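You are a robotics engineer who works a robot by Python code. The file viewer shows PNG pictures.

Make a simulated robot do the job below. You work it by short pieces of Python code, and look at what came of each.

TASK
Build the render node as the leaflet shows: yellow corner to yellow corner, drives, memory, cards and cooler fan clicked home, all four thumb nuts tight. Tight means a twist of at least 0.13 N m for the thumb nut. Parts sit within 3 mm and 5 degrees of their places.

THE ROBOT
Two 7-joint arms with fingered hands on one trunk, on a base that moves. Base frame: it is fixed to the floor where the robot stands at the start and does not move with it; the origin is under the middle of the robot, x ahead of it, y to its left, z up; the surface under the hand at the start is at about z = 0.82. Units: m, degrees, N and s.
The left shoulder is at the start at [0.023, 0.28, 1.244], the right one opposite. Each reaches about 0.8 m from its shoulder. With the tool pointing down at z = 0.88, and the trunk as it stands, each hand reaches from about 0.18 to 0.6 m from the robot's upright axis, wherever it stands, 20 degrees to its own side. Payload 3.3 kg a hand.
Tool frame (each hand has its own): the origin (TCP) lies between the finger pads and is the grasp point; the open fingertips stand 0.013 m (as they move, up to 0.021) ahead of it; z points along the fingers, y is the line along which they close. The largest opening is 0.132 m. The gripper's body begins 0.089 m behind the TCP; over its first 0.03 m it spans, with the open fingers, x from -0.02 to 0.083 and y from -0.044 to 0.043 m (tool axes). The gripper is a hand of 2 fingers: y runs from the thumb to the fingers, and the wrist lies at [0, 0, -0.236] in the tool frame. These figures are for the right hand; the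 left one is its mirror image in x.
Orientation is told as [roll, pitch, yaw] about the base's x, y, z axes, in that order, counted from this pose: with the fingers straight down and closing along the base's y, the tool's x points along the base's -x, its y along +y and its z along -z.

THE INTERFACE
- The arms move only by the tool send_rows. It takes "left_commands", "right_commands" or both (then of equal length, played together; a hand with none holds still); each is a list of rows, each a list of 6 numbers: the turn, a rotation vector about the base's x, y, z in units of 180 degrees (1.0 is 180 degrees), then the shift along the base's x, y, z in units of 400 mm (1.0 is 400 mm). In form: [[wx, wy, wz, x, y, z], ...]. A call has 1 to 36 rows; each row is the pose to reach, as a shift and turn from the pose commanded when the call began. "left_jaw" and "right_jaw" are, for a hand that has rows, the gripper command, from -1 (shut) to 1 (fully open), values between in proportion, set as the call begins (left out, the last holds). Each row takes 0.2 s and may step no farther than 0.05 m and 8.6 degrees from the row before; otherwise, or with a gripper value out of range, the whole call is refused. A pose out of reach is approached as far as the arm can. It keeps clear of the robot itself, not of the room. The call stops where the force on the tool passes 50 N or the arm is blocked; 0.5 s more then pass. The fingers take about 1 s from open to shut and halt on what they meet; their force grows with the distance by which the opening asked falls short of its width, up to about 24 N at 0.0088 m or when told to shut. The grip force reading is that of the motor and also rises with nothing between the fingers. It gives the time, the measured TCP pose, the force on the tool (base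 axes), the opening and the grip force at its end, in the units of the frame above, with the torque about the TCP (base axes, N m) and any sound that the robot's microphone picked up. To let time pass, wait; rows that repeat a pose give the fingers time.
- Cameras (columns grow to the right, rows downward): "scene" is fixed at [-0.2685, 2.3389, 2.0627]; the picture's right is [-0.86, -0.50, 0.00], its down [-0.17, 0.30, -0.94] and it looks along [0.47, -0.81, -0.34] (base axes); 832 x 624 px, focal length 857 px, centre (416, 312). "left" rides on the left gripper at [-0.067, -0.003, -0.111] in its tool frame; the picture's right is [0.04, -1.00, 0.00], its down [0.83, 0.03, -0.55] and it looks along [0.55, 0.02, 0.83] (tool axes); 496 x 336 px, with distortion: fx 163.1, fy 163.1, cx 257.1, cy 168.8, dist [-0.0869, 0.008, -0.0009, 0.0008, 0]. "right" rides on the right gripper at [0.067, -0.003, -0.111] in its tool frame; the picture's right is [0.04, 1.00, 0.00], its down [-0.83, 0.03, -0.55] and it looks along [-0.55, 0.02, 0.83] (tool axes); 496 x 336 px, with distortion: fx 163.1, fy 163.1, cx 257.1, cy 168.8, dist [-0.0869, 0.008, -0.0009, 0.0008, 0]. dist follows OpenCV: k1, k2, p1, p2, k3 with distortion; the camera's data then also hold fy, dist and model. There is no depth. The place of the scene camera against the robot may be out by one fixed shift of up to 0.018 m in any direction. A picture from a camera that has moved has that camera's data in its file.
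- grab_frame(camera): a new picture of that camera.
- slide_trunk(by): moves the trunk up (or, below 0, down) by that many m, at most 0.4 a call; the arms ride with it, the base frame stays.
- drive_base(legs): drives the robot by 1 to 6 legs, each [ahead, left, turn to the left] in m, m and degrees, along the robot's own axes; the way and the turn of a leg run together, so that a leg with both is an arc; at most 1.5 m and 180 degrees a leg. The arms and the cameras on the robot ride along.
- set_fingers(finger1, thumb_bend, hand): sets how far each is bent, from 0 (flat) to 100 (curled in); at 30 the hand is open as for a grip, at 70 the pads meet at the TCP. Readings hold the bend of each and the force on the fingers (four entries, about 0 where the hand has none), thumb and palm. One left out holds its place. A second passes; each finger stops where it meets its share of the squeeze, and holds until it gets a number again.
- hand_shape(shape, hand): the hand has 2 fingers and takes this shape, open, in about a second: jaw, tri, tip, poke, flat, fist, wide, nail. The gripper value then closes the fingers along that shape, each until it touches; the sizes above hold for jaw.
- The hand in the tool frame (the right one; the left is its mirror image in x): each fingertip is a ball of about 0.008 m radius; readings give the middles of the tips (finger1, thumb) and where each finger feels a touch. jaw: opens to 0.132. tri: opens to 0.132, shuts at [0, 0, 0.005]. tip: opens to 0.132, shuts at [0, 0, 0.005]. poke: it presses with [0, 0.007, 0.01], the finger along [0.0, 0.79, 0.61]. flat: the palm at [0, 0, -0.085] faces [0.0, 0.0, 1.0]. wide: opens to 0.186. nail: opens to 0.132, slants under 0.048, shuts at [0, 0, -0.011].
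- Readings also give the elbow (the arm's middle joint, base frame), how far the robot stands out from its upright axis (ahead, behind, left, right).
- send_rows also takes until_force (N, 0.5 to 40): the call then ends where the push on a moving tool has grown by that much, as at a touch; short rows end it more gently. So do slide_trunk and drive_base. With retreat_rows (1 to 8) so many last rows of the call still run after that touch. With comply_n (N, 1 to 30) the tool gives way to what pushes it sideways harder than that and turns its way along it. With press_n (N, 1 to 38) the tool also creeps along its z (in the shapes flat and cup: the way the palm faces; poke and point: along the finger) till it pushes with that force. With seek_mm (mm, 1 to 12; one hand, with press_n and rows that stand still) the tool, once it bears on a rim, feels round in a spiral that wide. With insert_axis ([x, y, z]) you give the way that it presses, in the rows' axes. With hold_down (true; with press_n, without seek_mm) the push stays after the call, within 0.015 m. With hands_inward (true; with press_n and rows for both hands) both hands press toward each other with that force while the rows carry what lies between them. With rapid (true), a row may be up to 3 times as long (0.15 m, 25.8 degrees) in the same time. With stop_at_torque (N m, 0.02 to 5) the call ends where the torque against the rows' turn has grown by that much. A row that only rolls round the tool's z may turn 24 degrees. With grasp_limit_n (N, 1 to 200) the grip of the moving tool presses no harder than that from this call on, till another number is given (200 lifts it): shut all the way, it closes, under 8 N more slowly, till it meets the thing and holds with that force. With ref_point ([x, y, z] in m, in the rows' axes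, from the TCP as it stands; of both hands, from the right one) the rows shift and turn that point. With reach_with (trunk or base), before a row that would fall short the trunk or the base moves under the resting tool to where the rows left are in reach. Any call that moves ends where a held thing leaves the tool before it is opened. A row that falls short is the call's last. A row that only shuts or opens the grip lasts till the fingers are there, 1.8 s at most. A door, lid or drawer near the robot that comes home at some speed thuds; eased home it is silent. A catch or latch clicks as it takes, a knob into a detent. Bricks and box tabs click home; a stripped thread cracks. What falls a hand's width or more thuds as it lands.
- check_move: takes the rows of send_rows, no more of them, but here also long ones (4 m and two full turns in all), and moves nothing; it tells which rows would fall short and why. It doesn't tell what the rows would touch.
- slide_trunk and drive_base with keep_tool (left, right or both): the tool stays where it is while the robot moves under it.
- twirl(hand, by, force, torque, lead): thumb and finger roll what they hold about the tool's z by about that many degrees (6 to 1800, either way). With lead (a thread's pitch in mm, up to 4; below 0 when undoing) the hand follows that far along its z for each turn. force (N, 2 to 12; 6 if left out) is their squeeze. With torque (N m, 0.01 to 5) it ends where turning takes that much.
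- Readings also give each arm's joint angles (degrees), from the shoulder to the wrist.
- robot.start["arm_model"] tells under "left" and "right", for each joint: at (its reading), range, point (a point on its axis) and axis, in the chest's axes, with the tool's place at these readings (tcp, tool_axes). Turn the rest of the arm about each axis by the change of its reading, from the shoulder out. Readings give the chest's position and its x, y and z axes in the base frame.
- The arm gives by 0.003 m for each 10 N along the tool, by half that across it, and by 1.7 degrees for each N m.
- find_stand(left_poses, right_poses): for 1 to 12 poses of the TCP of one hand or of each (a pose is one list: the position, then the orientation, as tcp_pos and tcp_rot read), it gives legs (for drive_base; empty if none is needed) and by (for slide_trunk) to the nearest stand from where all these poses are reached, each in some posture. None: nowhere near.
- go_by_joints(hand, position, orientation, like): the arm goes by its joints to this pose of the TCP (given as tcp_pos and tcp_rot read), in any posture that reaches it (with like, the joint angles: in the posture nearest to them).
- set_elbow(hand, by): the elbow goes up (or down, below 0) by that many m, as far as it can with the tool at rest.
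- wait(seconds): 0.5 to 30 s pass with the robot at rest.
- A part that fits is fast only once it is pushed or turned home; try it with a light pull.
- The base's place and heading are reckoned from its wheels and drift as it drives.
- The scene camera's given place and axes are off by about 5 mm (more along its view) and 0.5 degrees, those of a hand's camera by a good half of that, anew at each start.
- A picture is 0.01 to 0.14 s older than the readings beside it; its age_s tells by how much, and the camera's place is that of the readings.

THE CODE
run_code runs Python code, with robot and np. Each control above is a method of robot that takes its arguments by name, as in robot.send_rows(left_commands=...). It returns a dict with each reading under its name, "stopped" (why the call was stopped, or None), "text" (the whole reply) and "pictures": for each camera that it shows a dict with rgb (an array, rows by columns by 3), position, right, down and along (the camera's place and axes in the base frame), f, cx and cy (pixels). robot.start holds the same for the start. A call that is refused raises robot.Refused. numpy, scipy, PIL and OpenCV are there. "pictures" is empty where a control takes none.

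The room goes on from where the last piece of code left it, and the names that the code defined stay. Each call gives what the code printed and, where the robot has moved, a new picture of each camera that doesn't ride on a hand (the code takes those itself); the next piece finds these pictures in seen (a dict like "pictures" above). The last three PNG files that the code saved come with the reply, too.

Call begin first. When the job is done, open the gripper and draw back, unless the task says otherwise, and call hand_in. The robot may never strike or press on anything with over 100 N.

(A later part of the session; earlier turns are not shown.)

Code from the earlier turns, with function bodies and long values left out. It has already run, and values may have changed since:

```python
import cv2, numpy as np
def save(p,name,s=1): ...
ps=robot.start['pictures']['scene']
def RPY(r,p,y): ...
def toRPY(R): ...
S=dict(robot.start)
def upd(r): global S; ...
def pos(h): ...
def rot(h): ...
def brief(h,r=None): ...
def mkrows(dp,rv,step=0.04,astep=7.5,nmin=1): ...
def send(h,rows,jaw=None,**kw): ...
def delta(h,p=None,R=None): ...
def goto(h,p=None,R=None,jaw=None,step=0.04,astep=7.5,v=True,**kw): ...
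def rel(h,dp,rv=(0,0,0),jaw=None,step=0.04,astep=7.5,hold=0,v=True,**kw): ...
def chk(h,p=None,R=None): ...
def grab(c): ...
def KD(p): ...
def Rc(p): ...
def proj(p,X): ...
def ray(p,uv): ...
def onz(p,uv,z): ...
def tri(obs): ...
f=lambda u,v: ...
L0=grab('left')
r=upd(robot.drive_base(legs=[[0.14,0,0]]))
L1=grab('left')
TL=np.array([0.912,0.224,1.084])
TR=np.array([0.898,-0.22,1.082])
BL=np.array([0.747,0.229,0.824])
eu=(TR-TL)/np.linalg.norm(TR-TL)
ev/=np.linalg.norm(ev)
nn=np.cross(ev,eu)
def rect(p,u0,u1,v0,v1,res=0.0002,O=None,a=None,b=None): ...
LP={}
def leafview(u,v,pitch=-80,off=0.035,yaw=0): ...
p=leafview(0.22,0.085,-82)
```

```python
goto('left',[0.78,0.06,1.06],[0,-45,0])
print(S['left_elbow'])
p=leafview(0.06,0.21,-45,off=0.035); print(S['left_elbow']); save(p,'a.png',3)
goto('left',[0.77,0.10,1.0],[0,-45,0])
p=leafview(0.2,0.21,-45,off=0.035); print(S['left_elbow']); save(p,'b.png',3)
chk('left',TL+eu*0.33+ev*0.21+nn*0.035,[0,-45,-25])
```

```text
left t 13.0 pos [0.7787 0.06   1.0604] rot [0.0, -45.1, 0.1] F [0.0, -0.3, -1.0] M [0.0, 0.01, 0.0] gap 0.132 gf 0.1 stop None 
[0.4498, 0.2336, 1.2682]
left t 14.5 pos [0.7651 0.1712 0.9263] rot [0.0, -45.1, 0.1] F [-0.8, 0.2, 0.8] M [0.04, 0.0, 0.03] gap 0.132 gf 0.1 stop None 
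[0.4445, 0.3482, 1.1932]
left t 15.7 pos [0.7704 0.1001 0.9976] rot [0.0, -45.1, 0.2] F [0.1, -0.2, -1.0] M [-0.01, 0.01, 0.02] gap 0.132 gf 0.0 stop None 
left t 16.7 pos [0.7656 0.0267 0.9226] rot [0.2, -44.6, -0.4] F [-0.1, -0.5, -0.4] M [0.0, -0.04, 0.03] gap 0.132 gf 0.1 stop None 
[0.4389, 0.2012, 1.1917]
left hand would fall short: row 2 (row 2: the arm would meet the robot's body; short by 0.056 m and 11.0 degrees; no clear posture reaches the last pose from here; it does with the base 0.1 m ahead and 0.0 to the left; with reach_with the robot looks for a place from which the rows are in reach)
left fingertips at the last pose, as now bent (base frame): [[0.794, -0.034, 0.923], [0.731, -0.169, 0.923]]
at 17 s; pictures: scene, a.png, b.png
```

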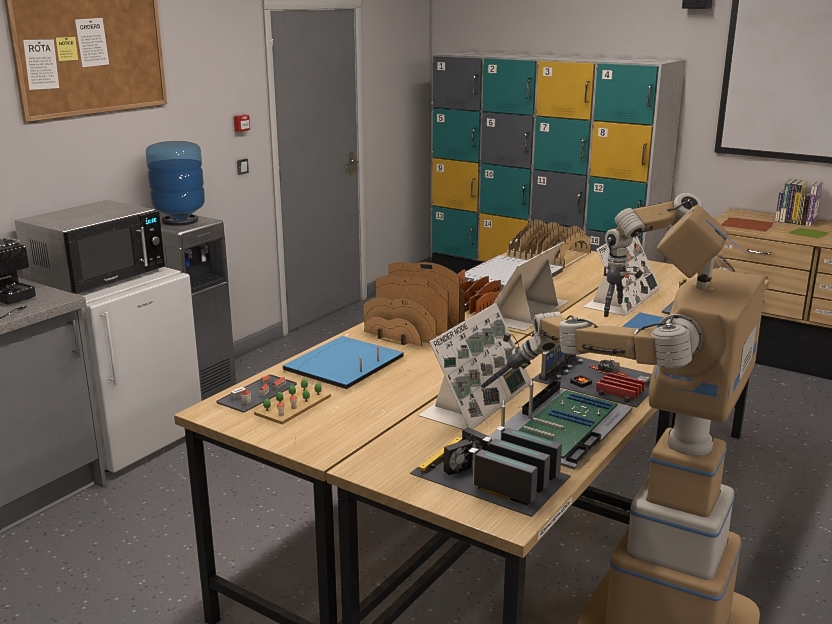

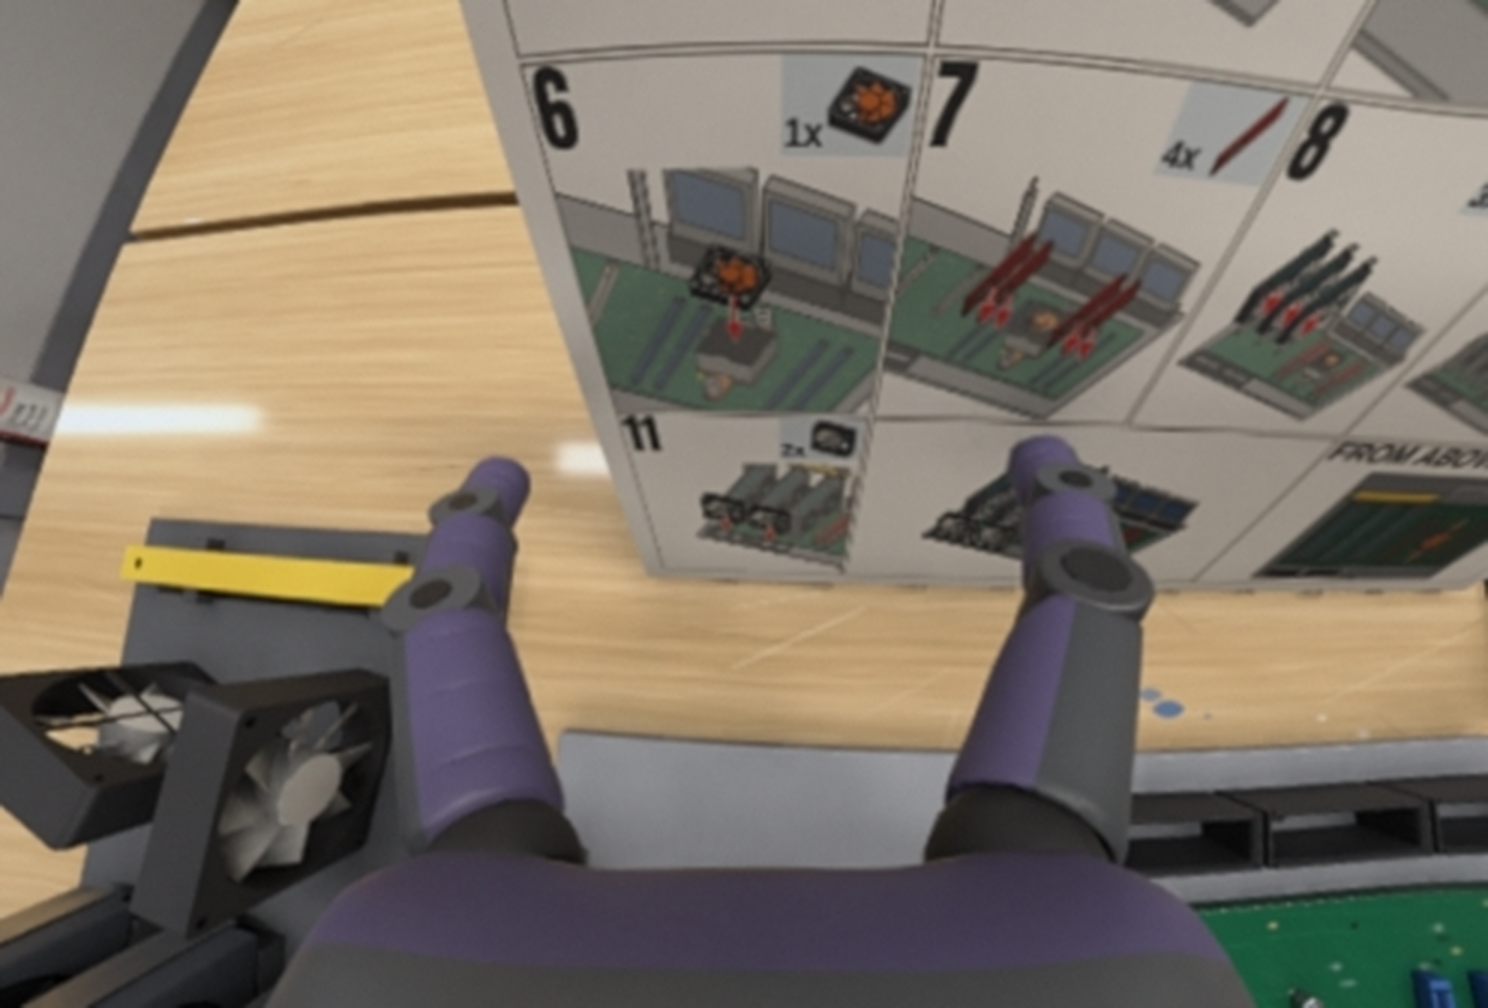

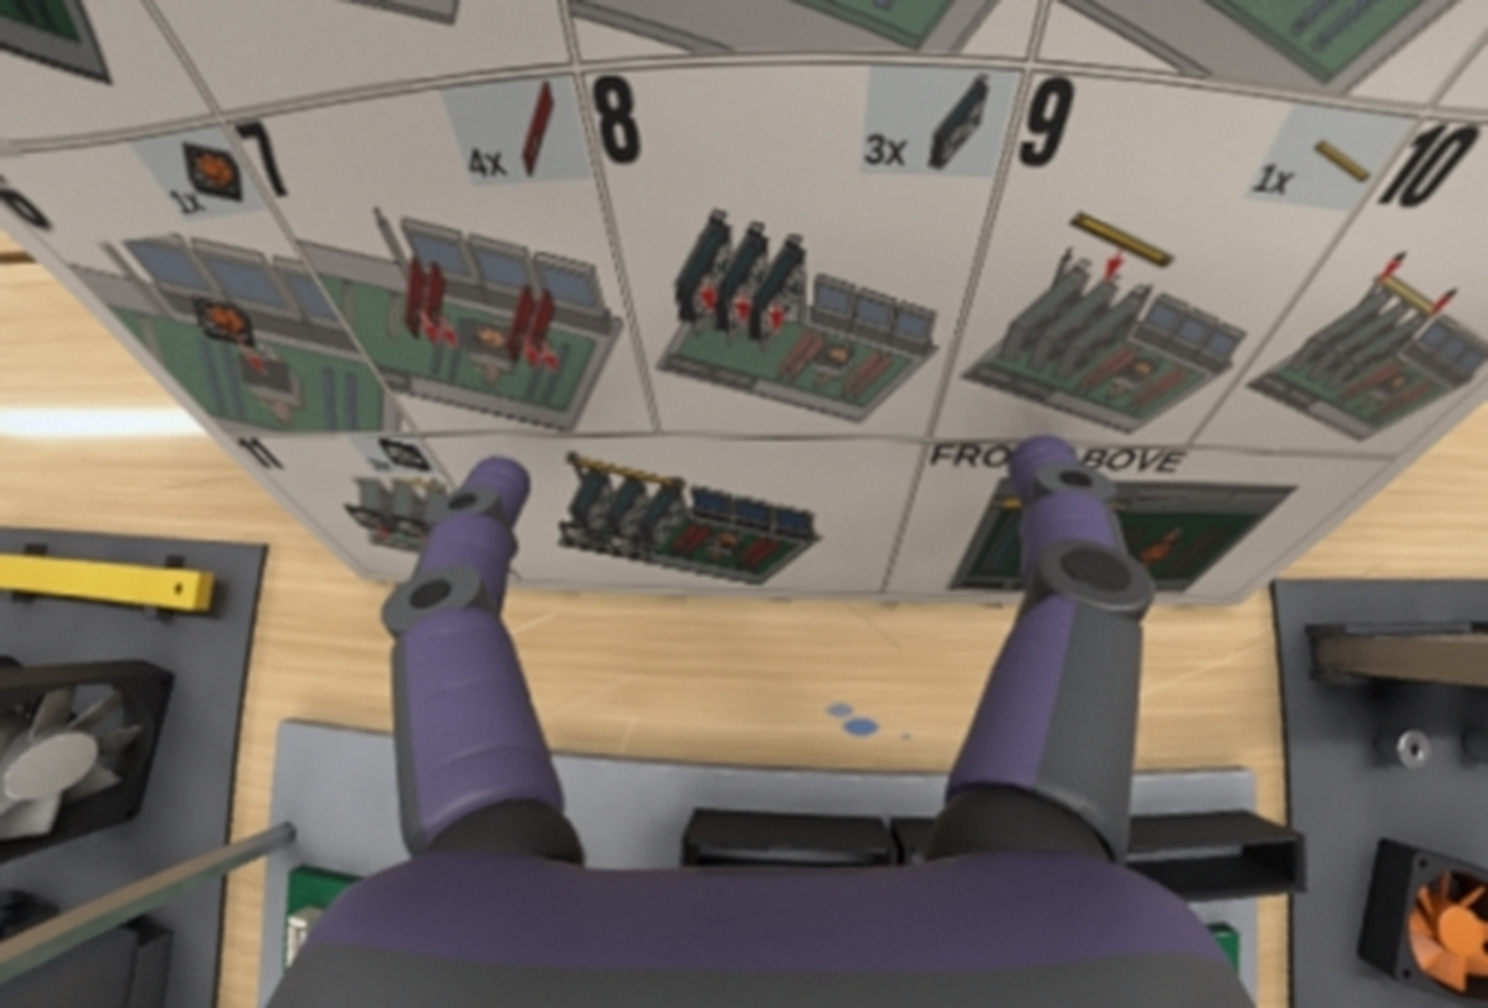

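```python
goto('left',[0.75,0.06,1.0],[0,-25,0],v=False)
goto('left',[0.74,0.175,0.98],[0,-25,0],v=False)
goto('left',[0.718,0.175,0.852],[0,-25,0],until_force=5)
A=grab('left')
goto('left',[0.73,0.175,0.97],[0,-25,0],v=False)
goto('left',[0.73,0.03,0.97],[0,-22,0],v=False)
goto('left',[0.716,0.03,0.852],[0,-22,0],until_force=5)
B=grab('left')
goto('left',[0.73,0.03,1.0],[0,-22,0])
save(rect(A,0.0,0.12,0.205,0.31,0.0001),'a.png'); save(rect(B,0.09,0.30,0.205,0.31,0.00015),'b.png');save(rect(B,0.26,0.44,0.205,0.31,0.00015),'c.png')
```

```text
left t 24.9 pos [0.7194 0.1774 0.8523] rot [0.1, -24.7, 0.0] F [-0.1, -0.3, 0.3] M [-0.02, 0.01, 0.0] gap 0.132 gf 0.1 stop None 
left t 30.1 pos [0.7282 0.0595 0.9323] rot [-0.1, -22.7, 0.1] F [0.0, 0.7, 0.4] M [0.01, 0.03, 0.01] gap 0.132 gf 0.0 stop None 
left t 31.3 pos [0.7277 0.0604 0.935 ] rot [-0.2, -22.6, 0.1] F [-0.9, -0.8, 1.1] M [-0.01, 0.03, -0.03] gap 0.132 gf 0.1 stop None
at 31 s; pictures: scene, a.png, b.png, c.png
```

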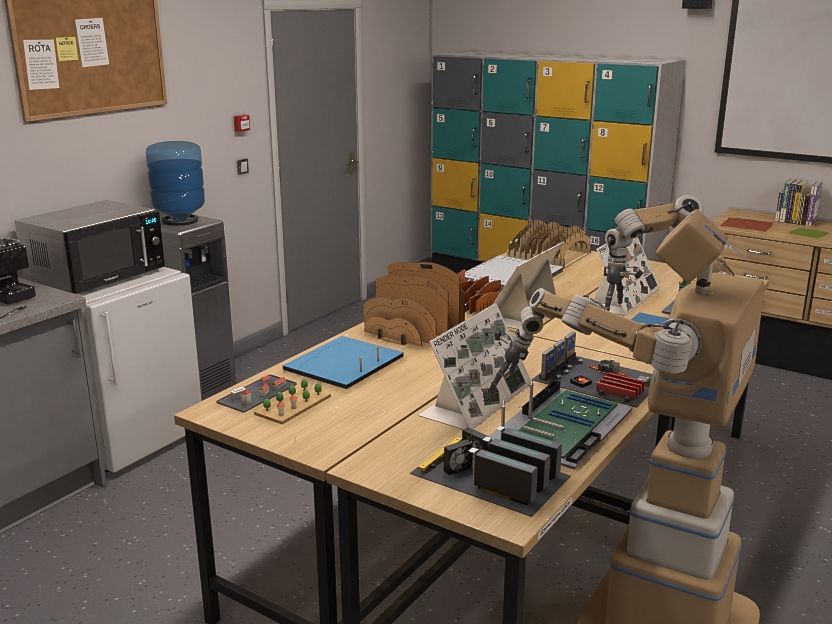

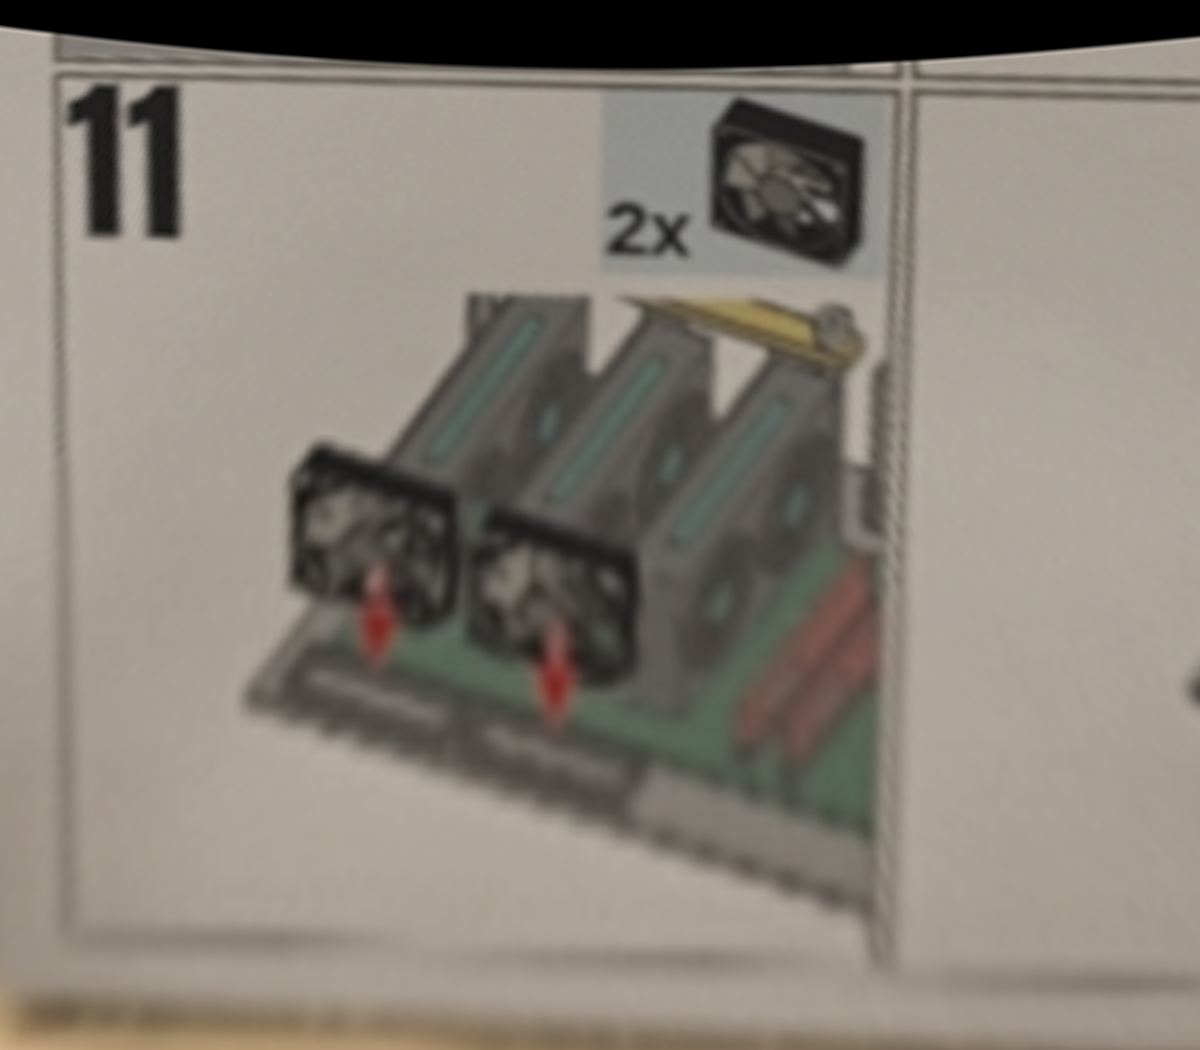

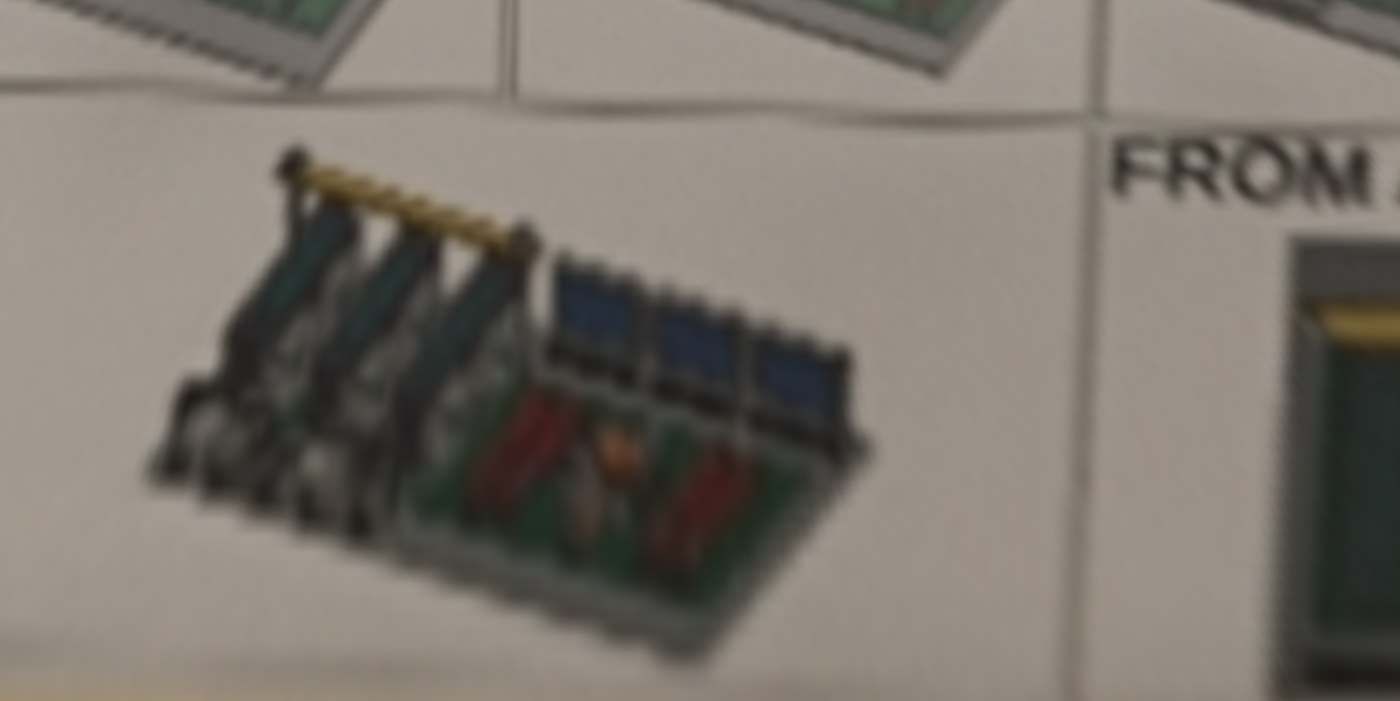

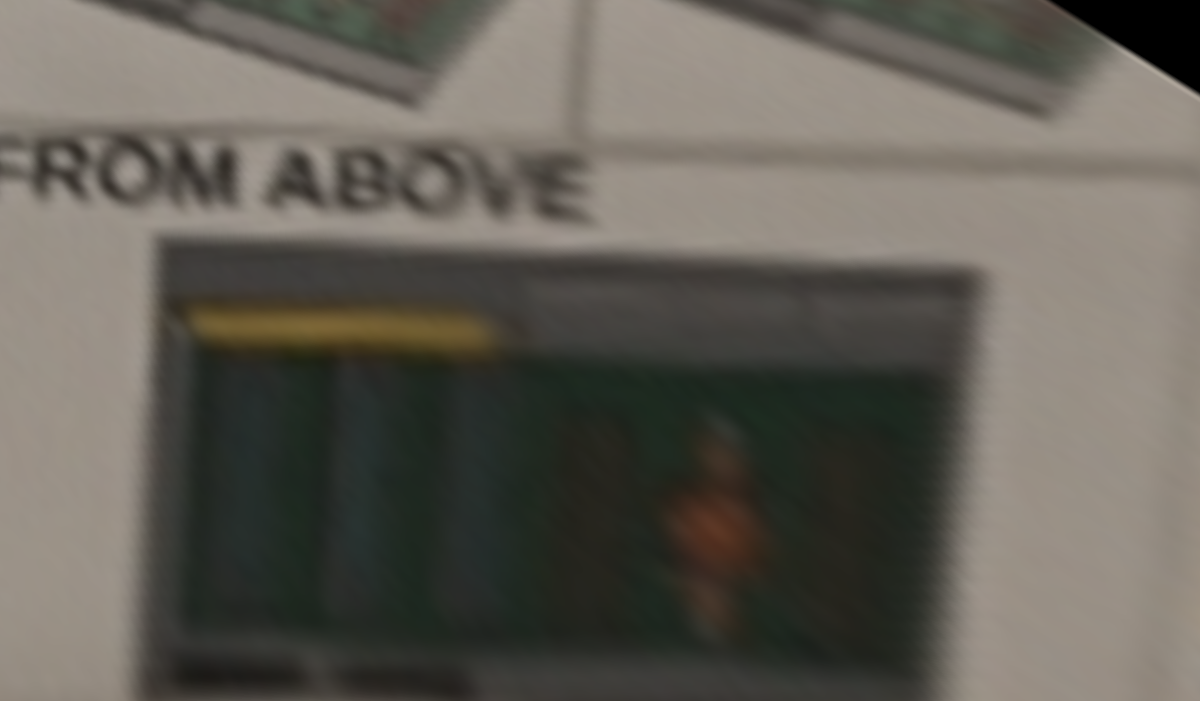

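```python
_goto=goto
def goto(h,p=None,R=None,jaw=None,step=0.04,astep=7.5,v=True,**kw):
    dp,rv=delta(h,p,R)
    rows=mkrows(dp,rv,step,astep)
    while len(rows)>36:
        f=35/len(rows)
        r=send(h,mkrows(dp*f,rv*f,step,astep),jaw,**kw)
        if r['stopped']: 
            brief(h); return r
        dp,rv=delta(h,p,R); n=len(rows); rows=mkrows(dp,rv,step,astep)
        if len(rows)>=n: raise RuntimeError('no progress')
    r=send(h,rows,jaw,**kw)
    dp,rv=delta(h,p,R)
    if v or r['stopped']: brief(h)
    if not r['stopped'] and (np.linalg.norm(dp)>0.008 or np.degrees(np.linalg.norm(rv))>3):
        print(r['text']); raise RuntimeError('fell short %s %s'%(dp,np.degrees(rv)))
    return r
goto('left',[0.66,0.15,1.05],[0,-25,0])
IM={}
def shot(h,name,s=None,fn=None):
    p=grab(h); p=dict(p); p['hand']=h; p['tcp']=pos(h); p['R']=rot(h); IM[name]=p
    if s: save(p,fn or name+'.png',s)
    return p
goto('left',[0.58,0.16,1.0],[0,-25,0]); shot('left','t1',3)
goto('left',[0.58,0.42,1.0],[0,-25,0]); shot('left','t2',3)
goto('left',[0.54,0.1,1.0],[0,-25,0]); 
goto('left',[0.54,-0.04,0.95],[0,-25,0]); shot('left','t3',3)
```

```text
left t 33.4 pos [0.6586 0.151  1.0477] rot [0.0, -25.2, -0.1] F [-0.7, 0.8, -0.3] M [-0.02, -0.01, 0.01] gap 0.132 gf 0.0 stop None 
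left t 34.6 pos [0.5793 0.1604 0.9989] rot [0.0, -25.2, 0.0] F [-0.7, -0.8, -0.7] M [-0.03, -0.04, -0.01] gap 0.132 gf 0.0 stop None 
left t 37.2 pos [0.5826 0.4182 1.0003] rot [0.2, -24.8, 0.3] F [0.5, 0.2, -0.4] M [0.0, 0.02, 0.0] gap 0.132 gf 0.1 stop None 
left t 40.1 pos [0.539  0.1014 0.9986] rot [0.2, -24.7, -0.1] F [0.6, -0.2, -0.3] M [0.0, -0.02, -0.01] gap 0.132 gf 0.1 stop None 
left t 41.3 pos [ 0.5394 -0.0018  0.9619] rot [-0.2, -25.0, -0.1] F [0.0, -0.1, -0.6] M [0.02, 0.03, 0.01] gap 0.132 gf 0.1 stop None 
t: 41.3
left_tcp_pos: [0.5394, -0.0018, 0.9619]
left_tcp_rot: [-0.2, -25.0, -0.1]
left_contact_force: [0.0, -0.1, -0.6]
left_moment: [0.02, 0.03, 0.01]
left_finger_gap: 0.132
left_grasp_force: 0.1
left_shape: jaw
left_bend: [30.0, 30.0]
left_finger forces: [0.0, 0.0, 0.0, 0.0, 0.0, 0.0]
left_fingertips: [[0.0002, 0.0741, 0.0054], [0.0005, -0.0753, 0.0048]]
left_joint angles: [114.1, -15.1, -111.7, 96.4, -68.8, -4.3, -69.1]
left_elbow: [0.4177, 0.1821, 1.3282]
left hand out of reach, approached as far as the arm can: row 3 (row 3: the arm would meet the robot's body; short by 0.005 m and 0.0 degrees)
right_tcp_pos: [0.5008, -0.3197, 1.1011]
right_tcp_rot: [0.0, 0.1, 0.1]
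right_contact_force: [0.1, -0.6, -0.3]
right_moment: [-0.01, 0.0, 0.0]
right_finger_gap: 0.132
right_grasp_force: 0.0
right_shape: jaw
right_bend: [30.0, 30.0]
right_finger forces: [0.1, 0.0, 0.1, 0.1, 0.1, 0.1]
right_fingertips: [[0.0, 0.073, 0.0045], [-0.0002, -0.0741, 0.0041]]
right_joint angles: [144.9, 38.2, -128.9, 109.2, -76.2, 37.1, 61.2]
right_elbow: [0.323, -0.4396, 1.4191]
left joints allow a turn about the tool's z of: [0.0, -240.0]
trunk travel left (down, up): [-0.514, 0.247]
robot x, y, heading: [0.1394, 0.0023, 0.1]
stands out: [0.427, 0.288, 0.342, 0.519]
chest position: [0.1479, -0.0007, 1.2315]
chest axes: [[0.9998, 0.0019, -0.0205], [-0.0019, 1.0, 0.0015], [0.0205, -0.0014, 0.9998]]
Traceback (most recent call last):
  File "code10", line 27, in <module>
    goto('left',[0.54,-0.04,0.95],[0,-25,0]); shot('left','t3',3)
    ~~~~^^^^^^^^^^^^^^^^^^^^^^^^^^^^^^^^^^^^
  File "code10", line 16, in goto
    print(r['text']); raise RuntimeError('fell short %s %s'%(dp,np.degrees(rv)))
                      ^^^^^^^^^^^^^^^^^^^^^^^^^^^^^^^^^^^^^^^^^^^^^^^^^^^^^^^^^^
RuntimeError: fell short [ 0.0006 -0.0382 -0.0119] [ 0.1813 -0.0002  0.1845]
at 41 s; pictures: scene, t1.png, t2.png
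```

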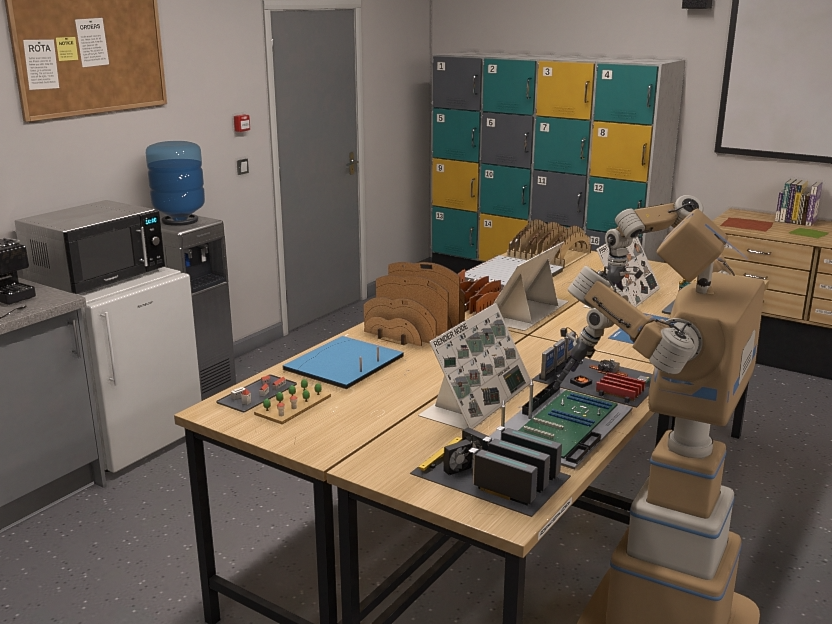

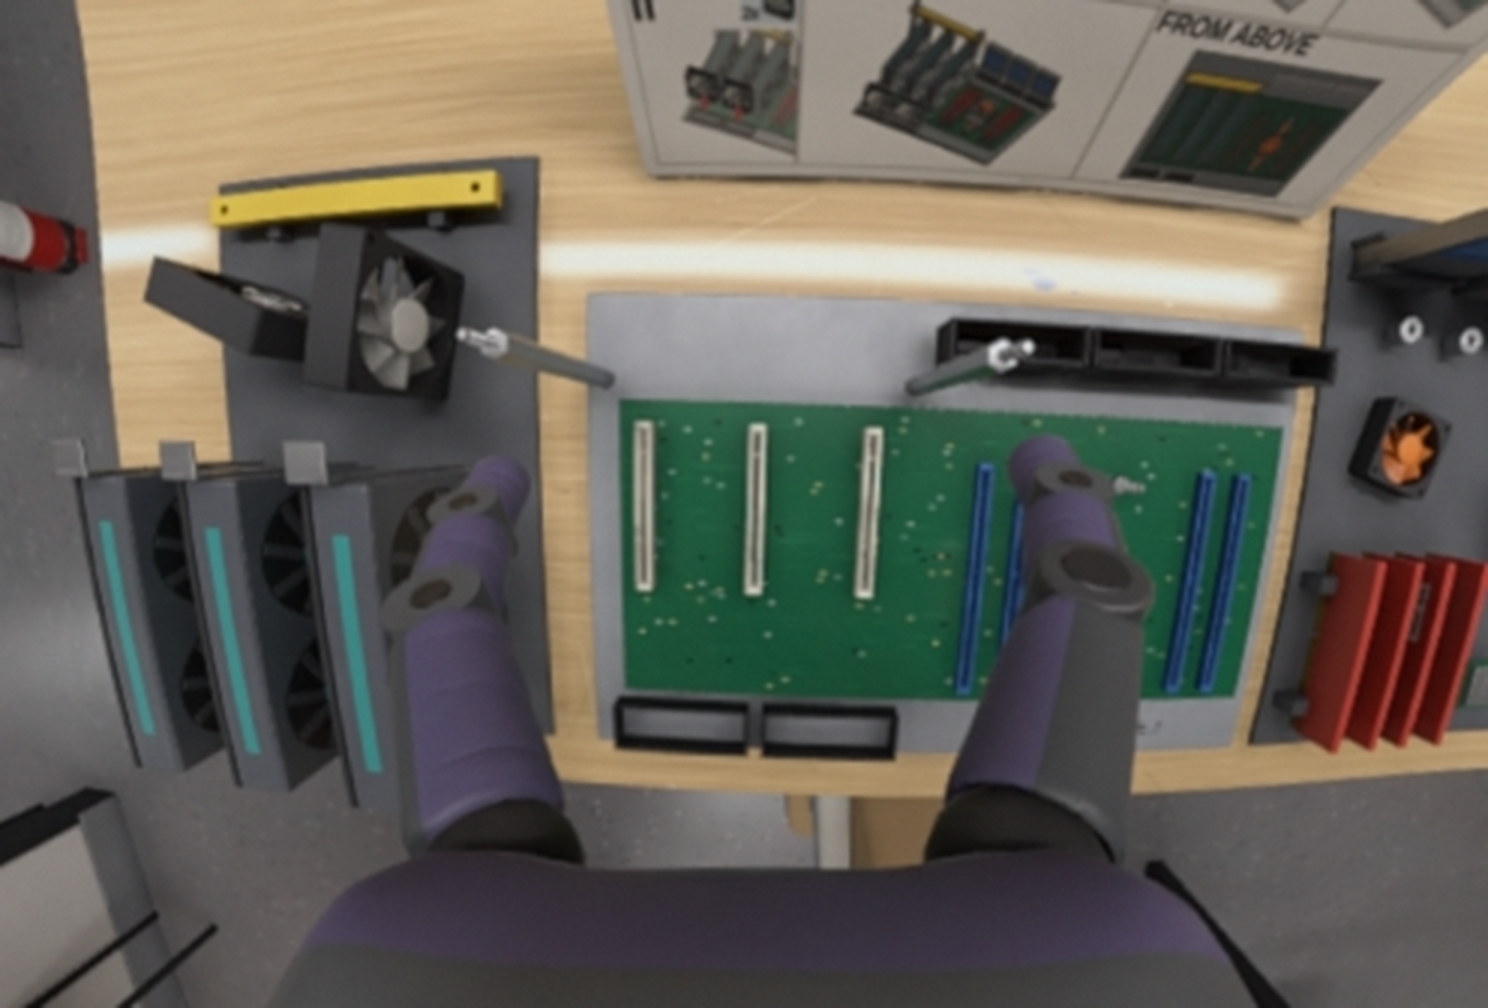

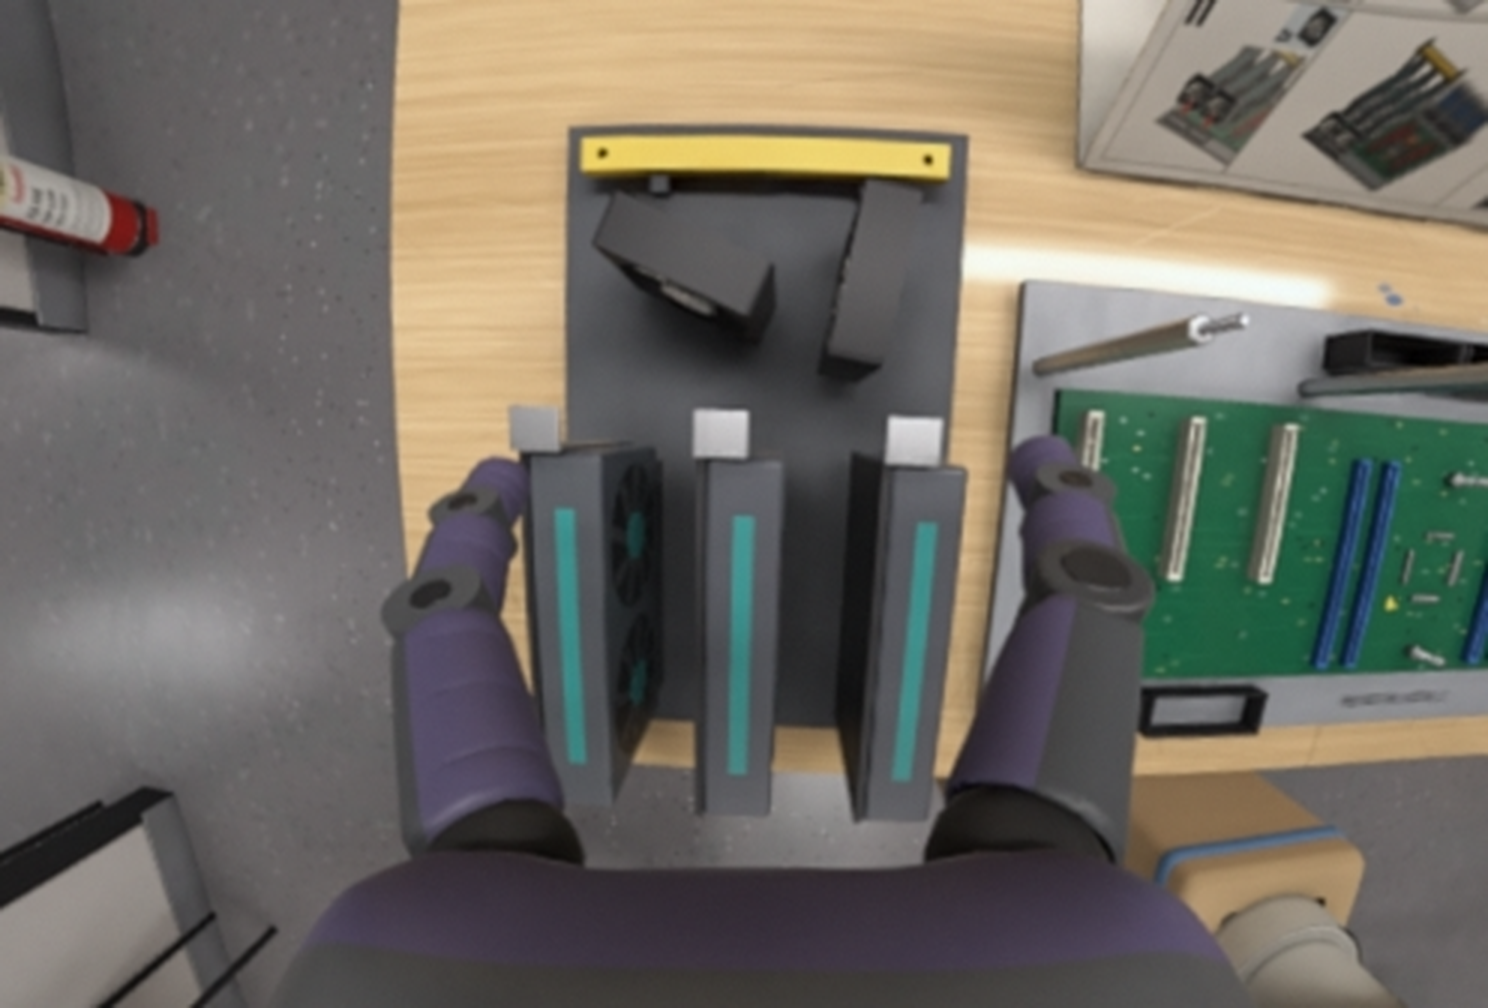

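```python
shot('left','t3',3)
goto('left',[0.52,0.1,1.06],[0,-25,0],v=False)
goto('left',[0.50,0.32,1.08],[0,-10,0])
goto('right',[0.50,-0.32,0.98],[0,10,0]); shot('right','r1',3)
goto('right',[0.47,-0.08,0.98],[0,10,0]); shot('right','r2',3)
print(S['right_joint angles'])
```

```text
left t 44.2 pos [0.5009 0.3182 1.0799] rot [0.2, -10.1, -0.2] F [0.6, -0.1, -0.1] M [0.01, 0.02, -0.01] gap 0.132 gf 0.0 stop None 
right t 45.3 pos [ 0.5006 -0.3182  0.979 ] rot [0.1, 9.9, 0.0] F [-0.2, 0.4, -0.5] M [-0.01, 0.0, -0.02] gap 0.132 gf 0.1 stop None 
right t 47.2 pos [ 0.4705 -0.0808  0.9824] rot [-0.3, 10.1, 0.1] F [0.4, 0.0, -0.1] M [-0.03, 0.01, 0.01] gap 0.132 gf 0.1 stop None 
[115.7, 3.1, -112.8, 96.5, -65.7, 32.1, 93.3]
at 47 s; pictures: scene, t3.png, r1.png, r2.png
```

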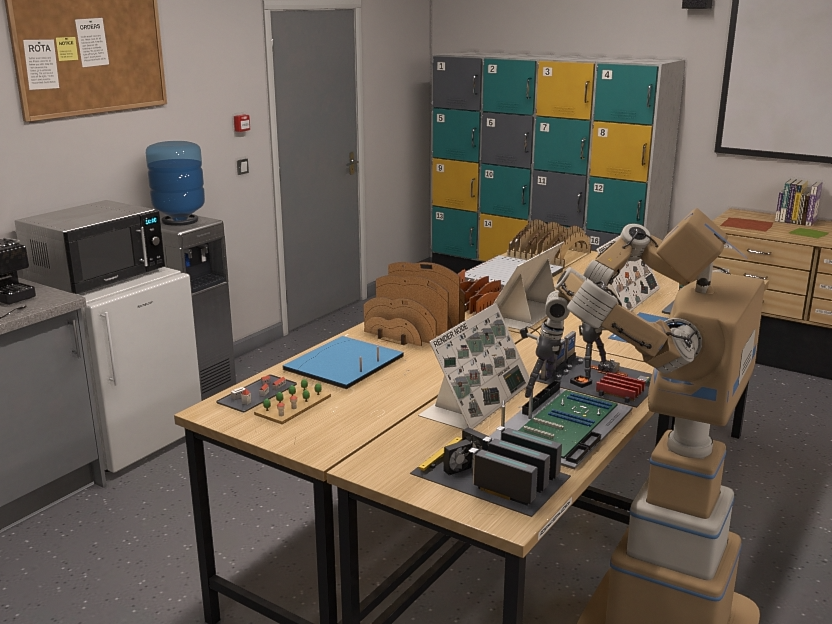

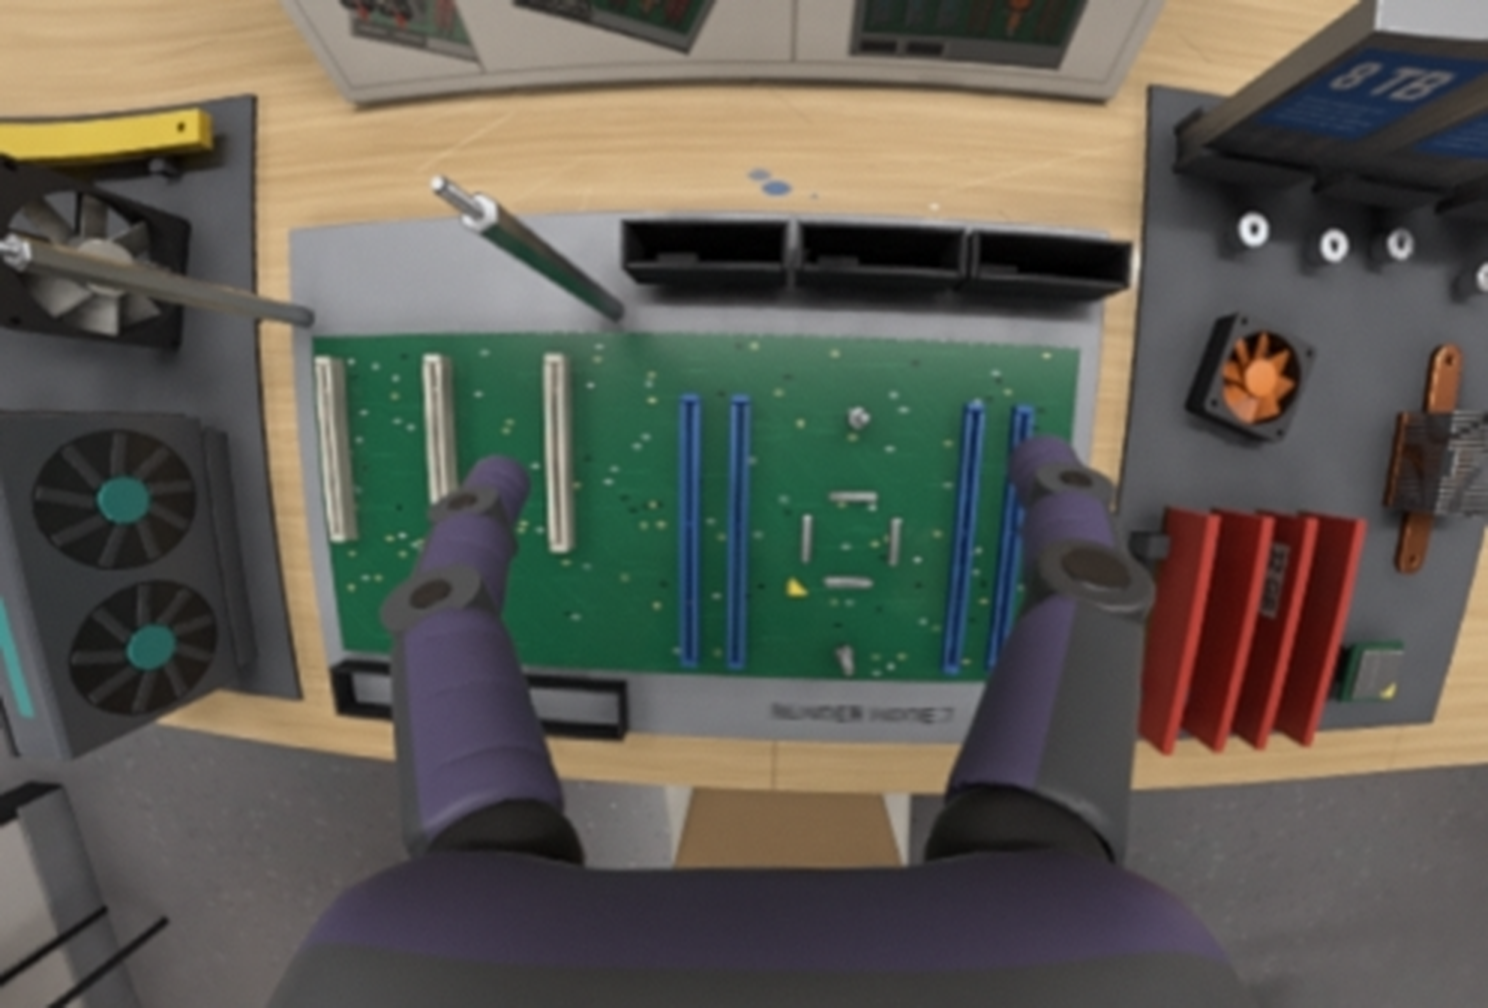

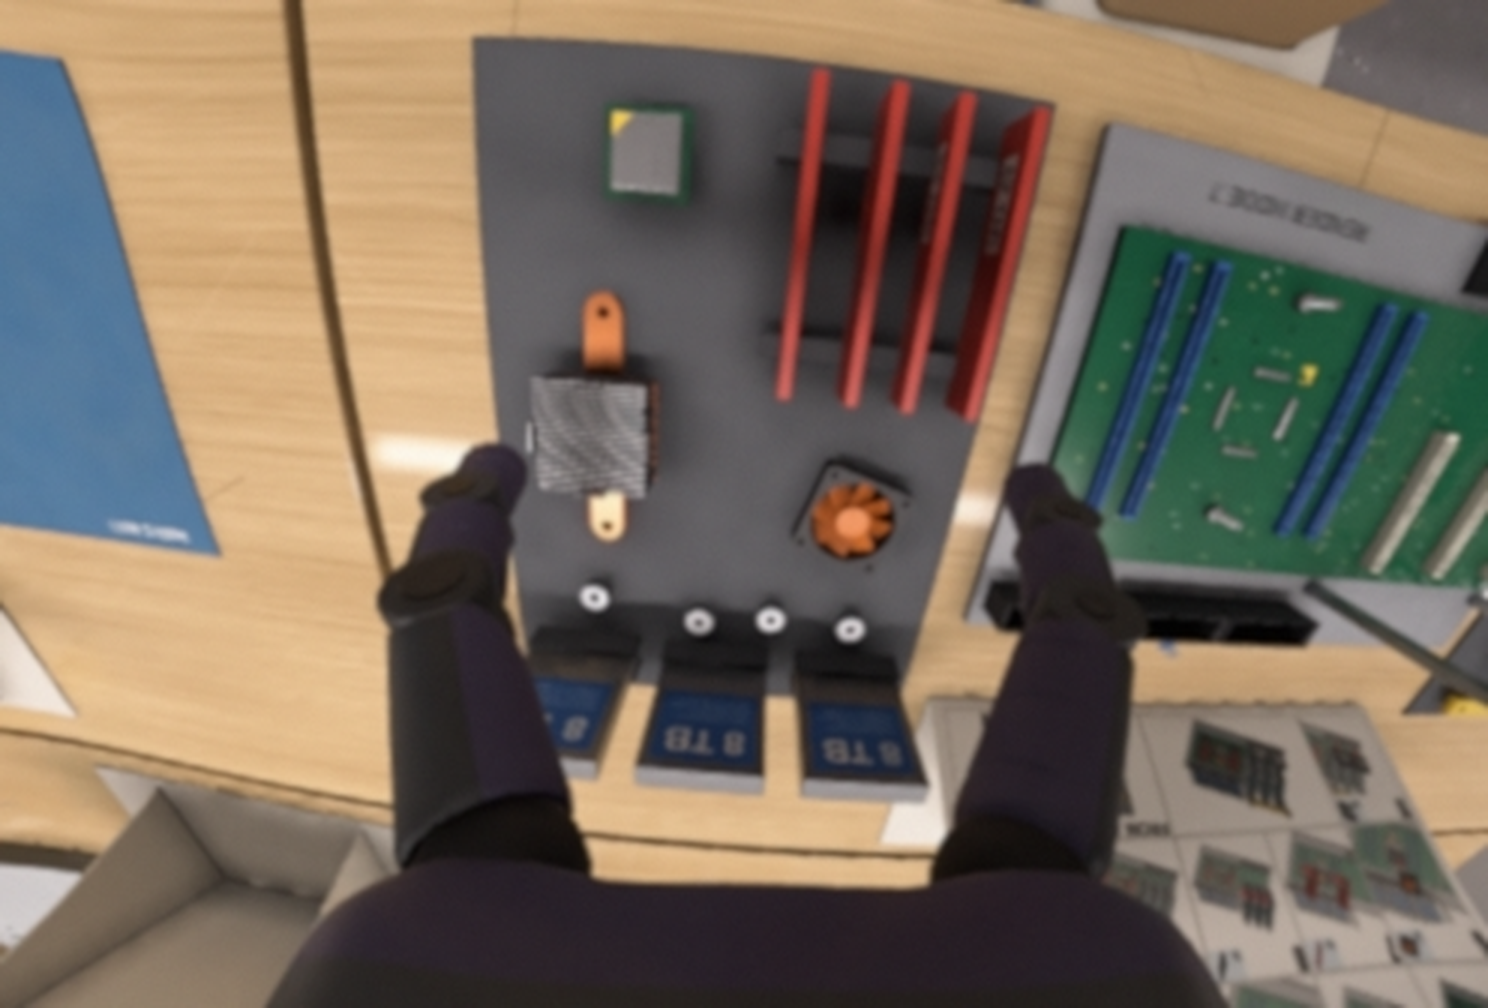

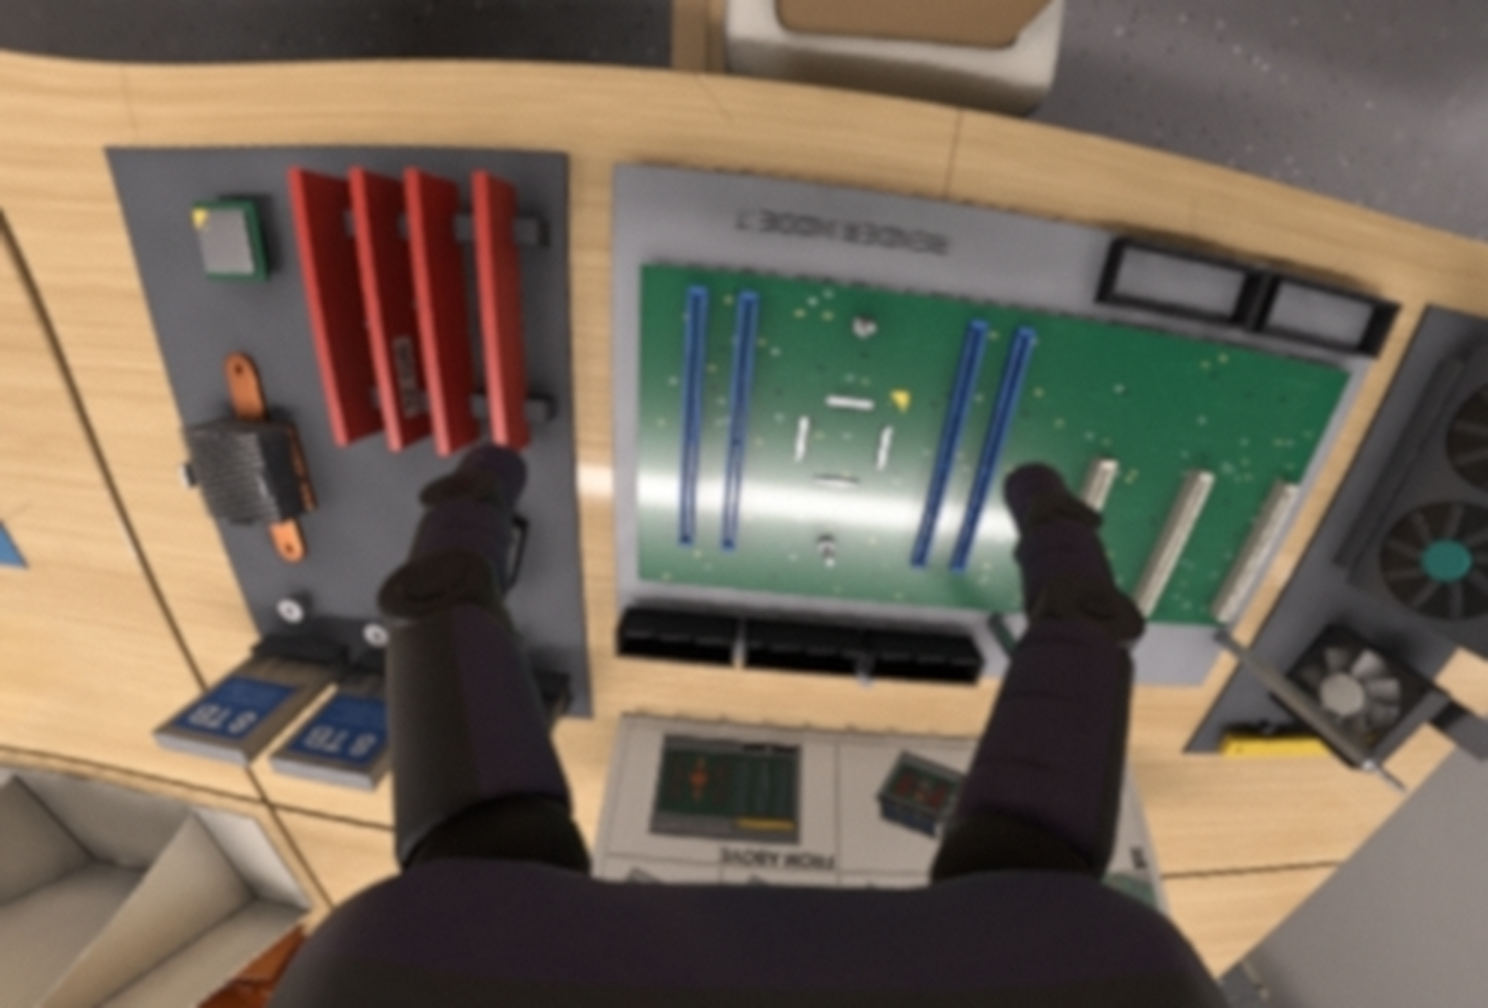

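```python
goto('right',[0.42,-0.34,1.08],[0,0,0])
goto('left',[0.62,0.2,1.10],[0,-50,0])
r=upd(robot.drive_base(legs=[[0.0,-0.17,0]])); print(r['stopped'],r['robot x, y, heading']); brief('left')
for u in (0.22,0.31,0.385):
    chk('left',TL+eu*u+ev*0.15+nn*0.025,[0,-50,0])
```

```text
right t 49.4 pos [ 0.4225 -0.343   1.076 ] rot [0.6, 0.0, 0.1] F [0.2, -0.2, 0.3] M [0.01, 0.01, -0.01] gap 0.132 gf 0.1 stop None 
left t 51.6 pos [0.62   0.1997 1.1031] rot [0.3, -49.9, 0.0] F [0.0, -0.8, -0.4] M [0.02, 0.02, -0.04] gap 0.132 gf 0.0 stop None 
None [0.1403, -0.1691, 0.1]
left t 53.2 pos [0.6224 0.0381 1.1001] rot [-0.1, -49.9, 0.5] F [-0.6, 0.3, 0.5] M [0.0, 0.02, -0.04] gap 0.132 gf 0.1 stop None 
every row is in reach
left fingertips at the last pose, as now bent (base frame): [[0.806, 0.078, 0.969], [0.806, -0.071, 0.969]]
every row is in reach
left fingertips at the last pose, as now bent (base frame): [[0.803, -0.012, 0.968], [0.803, -0.161, 0.968]]
left hand would fall short: row 3 (row 3: the arm would meet the robot's body; short by 0.023 m and 0.0 degrees; another posture of the arm reaches the last pose; with reach_with the robot looks for a place from which the rows are in reach)
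left fingertips at the last pose, as now bent (base frame): [[0.801, -0.087, 0.968], [0.801, -0.236, 0.968]]
at 53 s; pictures: scene
```

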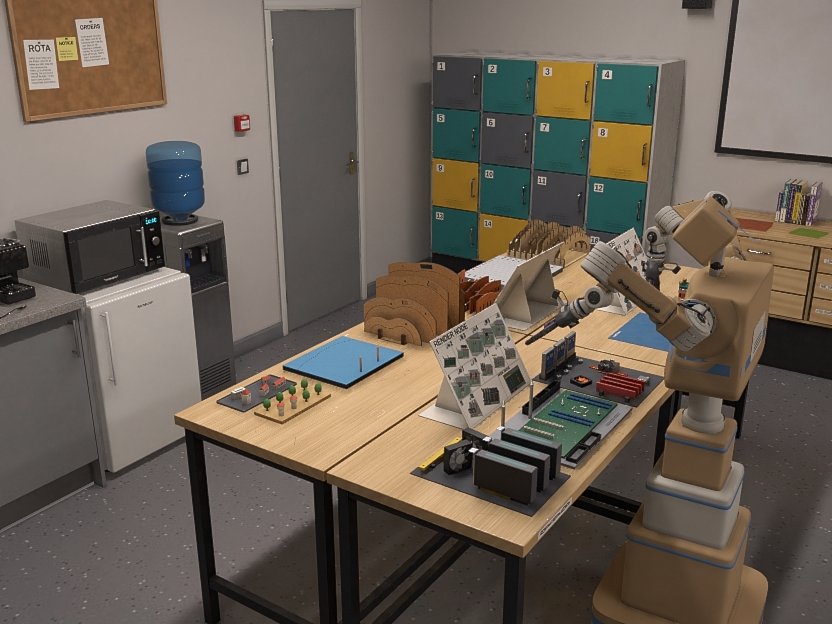

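```python
for u,v in ((0.22,0.135),(0.31,0.135)):
    chk('left',TL+eu*u+ev*v+nn*0.028,[0,-38,0])
goto('left',[0.76,0.0,1.05],[0,-40,0],v=False)
p=leafview(0.22,0.135,-38,0.028); a=rect(p,0.17,0.28,0.03,0.135,0.00012)
p=leafview(0.31,0.135,-38,0.028); b=rect(p,0.255,0.365,0.03,0.135,0.00012);c=rect(p,0.335,0.445,0.03,0.135,0.00012)
save(a,'a.png');save(b,'b.png');save(c,'c.png')
```

```text
every row is in reach
left fingertips at the last pose, as now bent (base frame): [[0.81, 0.078, 0.982], [0.81, -0.071, 0.982]]
every row is in reach
left fingertips at the last pose, as now bent (base frame): [[0.808, -0.012, 0.982], [0.808, -0.161, 0.982]]
left t 56.1 pos [0.8081 0.008  0.9844] rot [0.1, -38.3, 0.0] F [0.8, -0.5, 0.2] M [0.0, 0.0, -0.02] gap 0.132 gf 0.0 stop None 
left t 57.9 pos [ 0.8076 -0.0821  0.9846] rot [0.0, -38.0, -0.2] F [-0.1, 0.0, -0.6] M [0.04, 0.01, -0.01] gap 0.132 gf 0.0 stop None
at 58 s; pictures: scene, a.png, b.png, c.png
```

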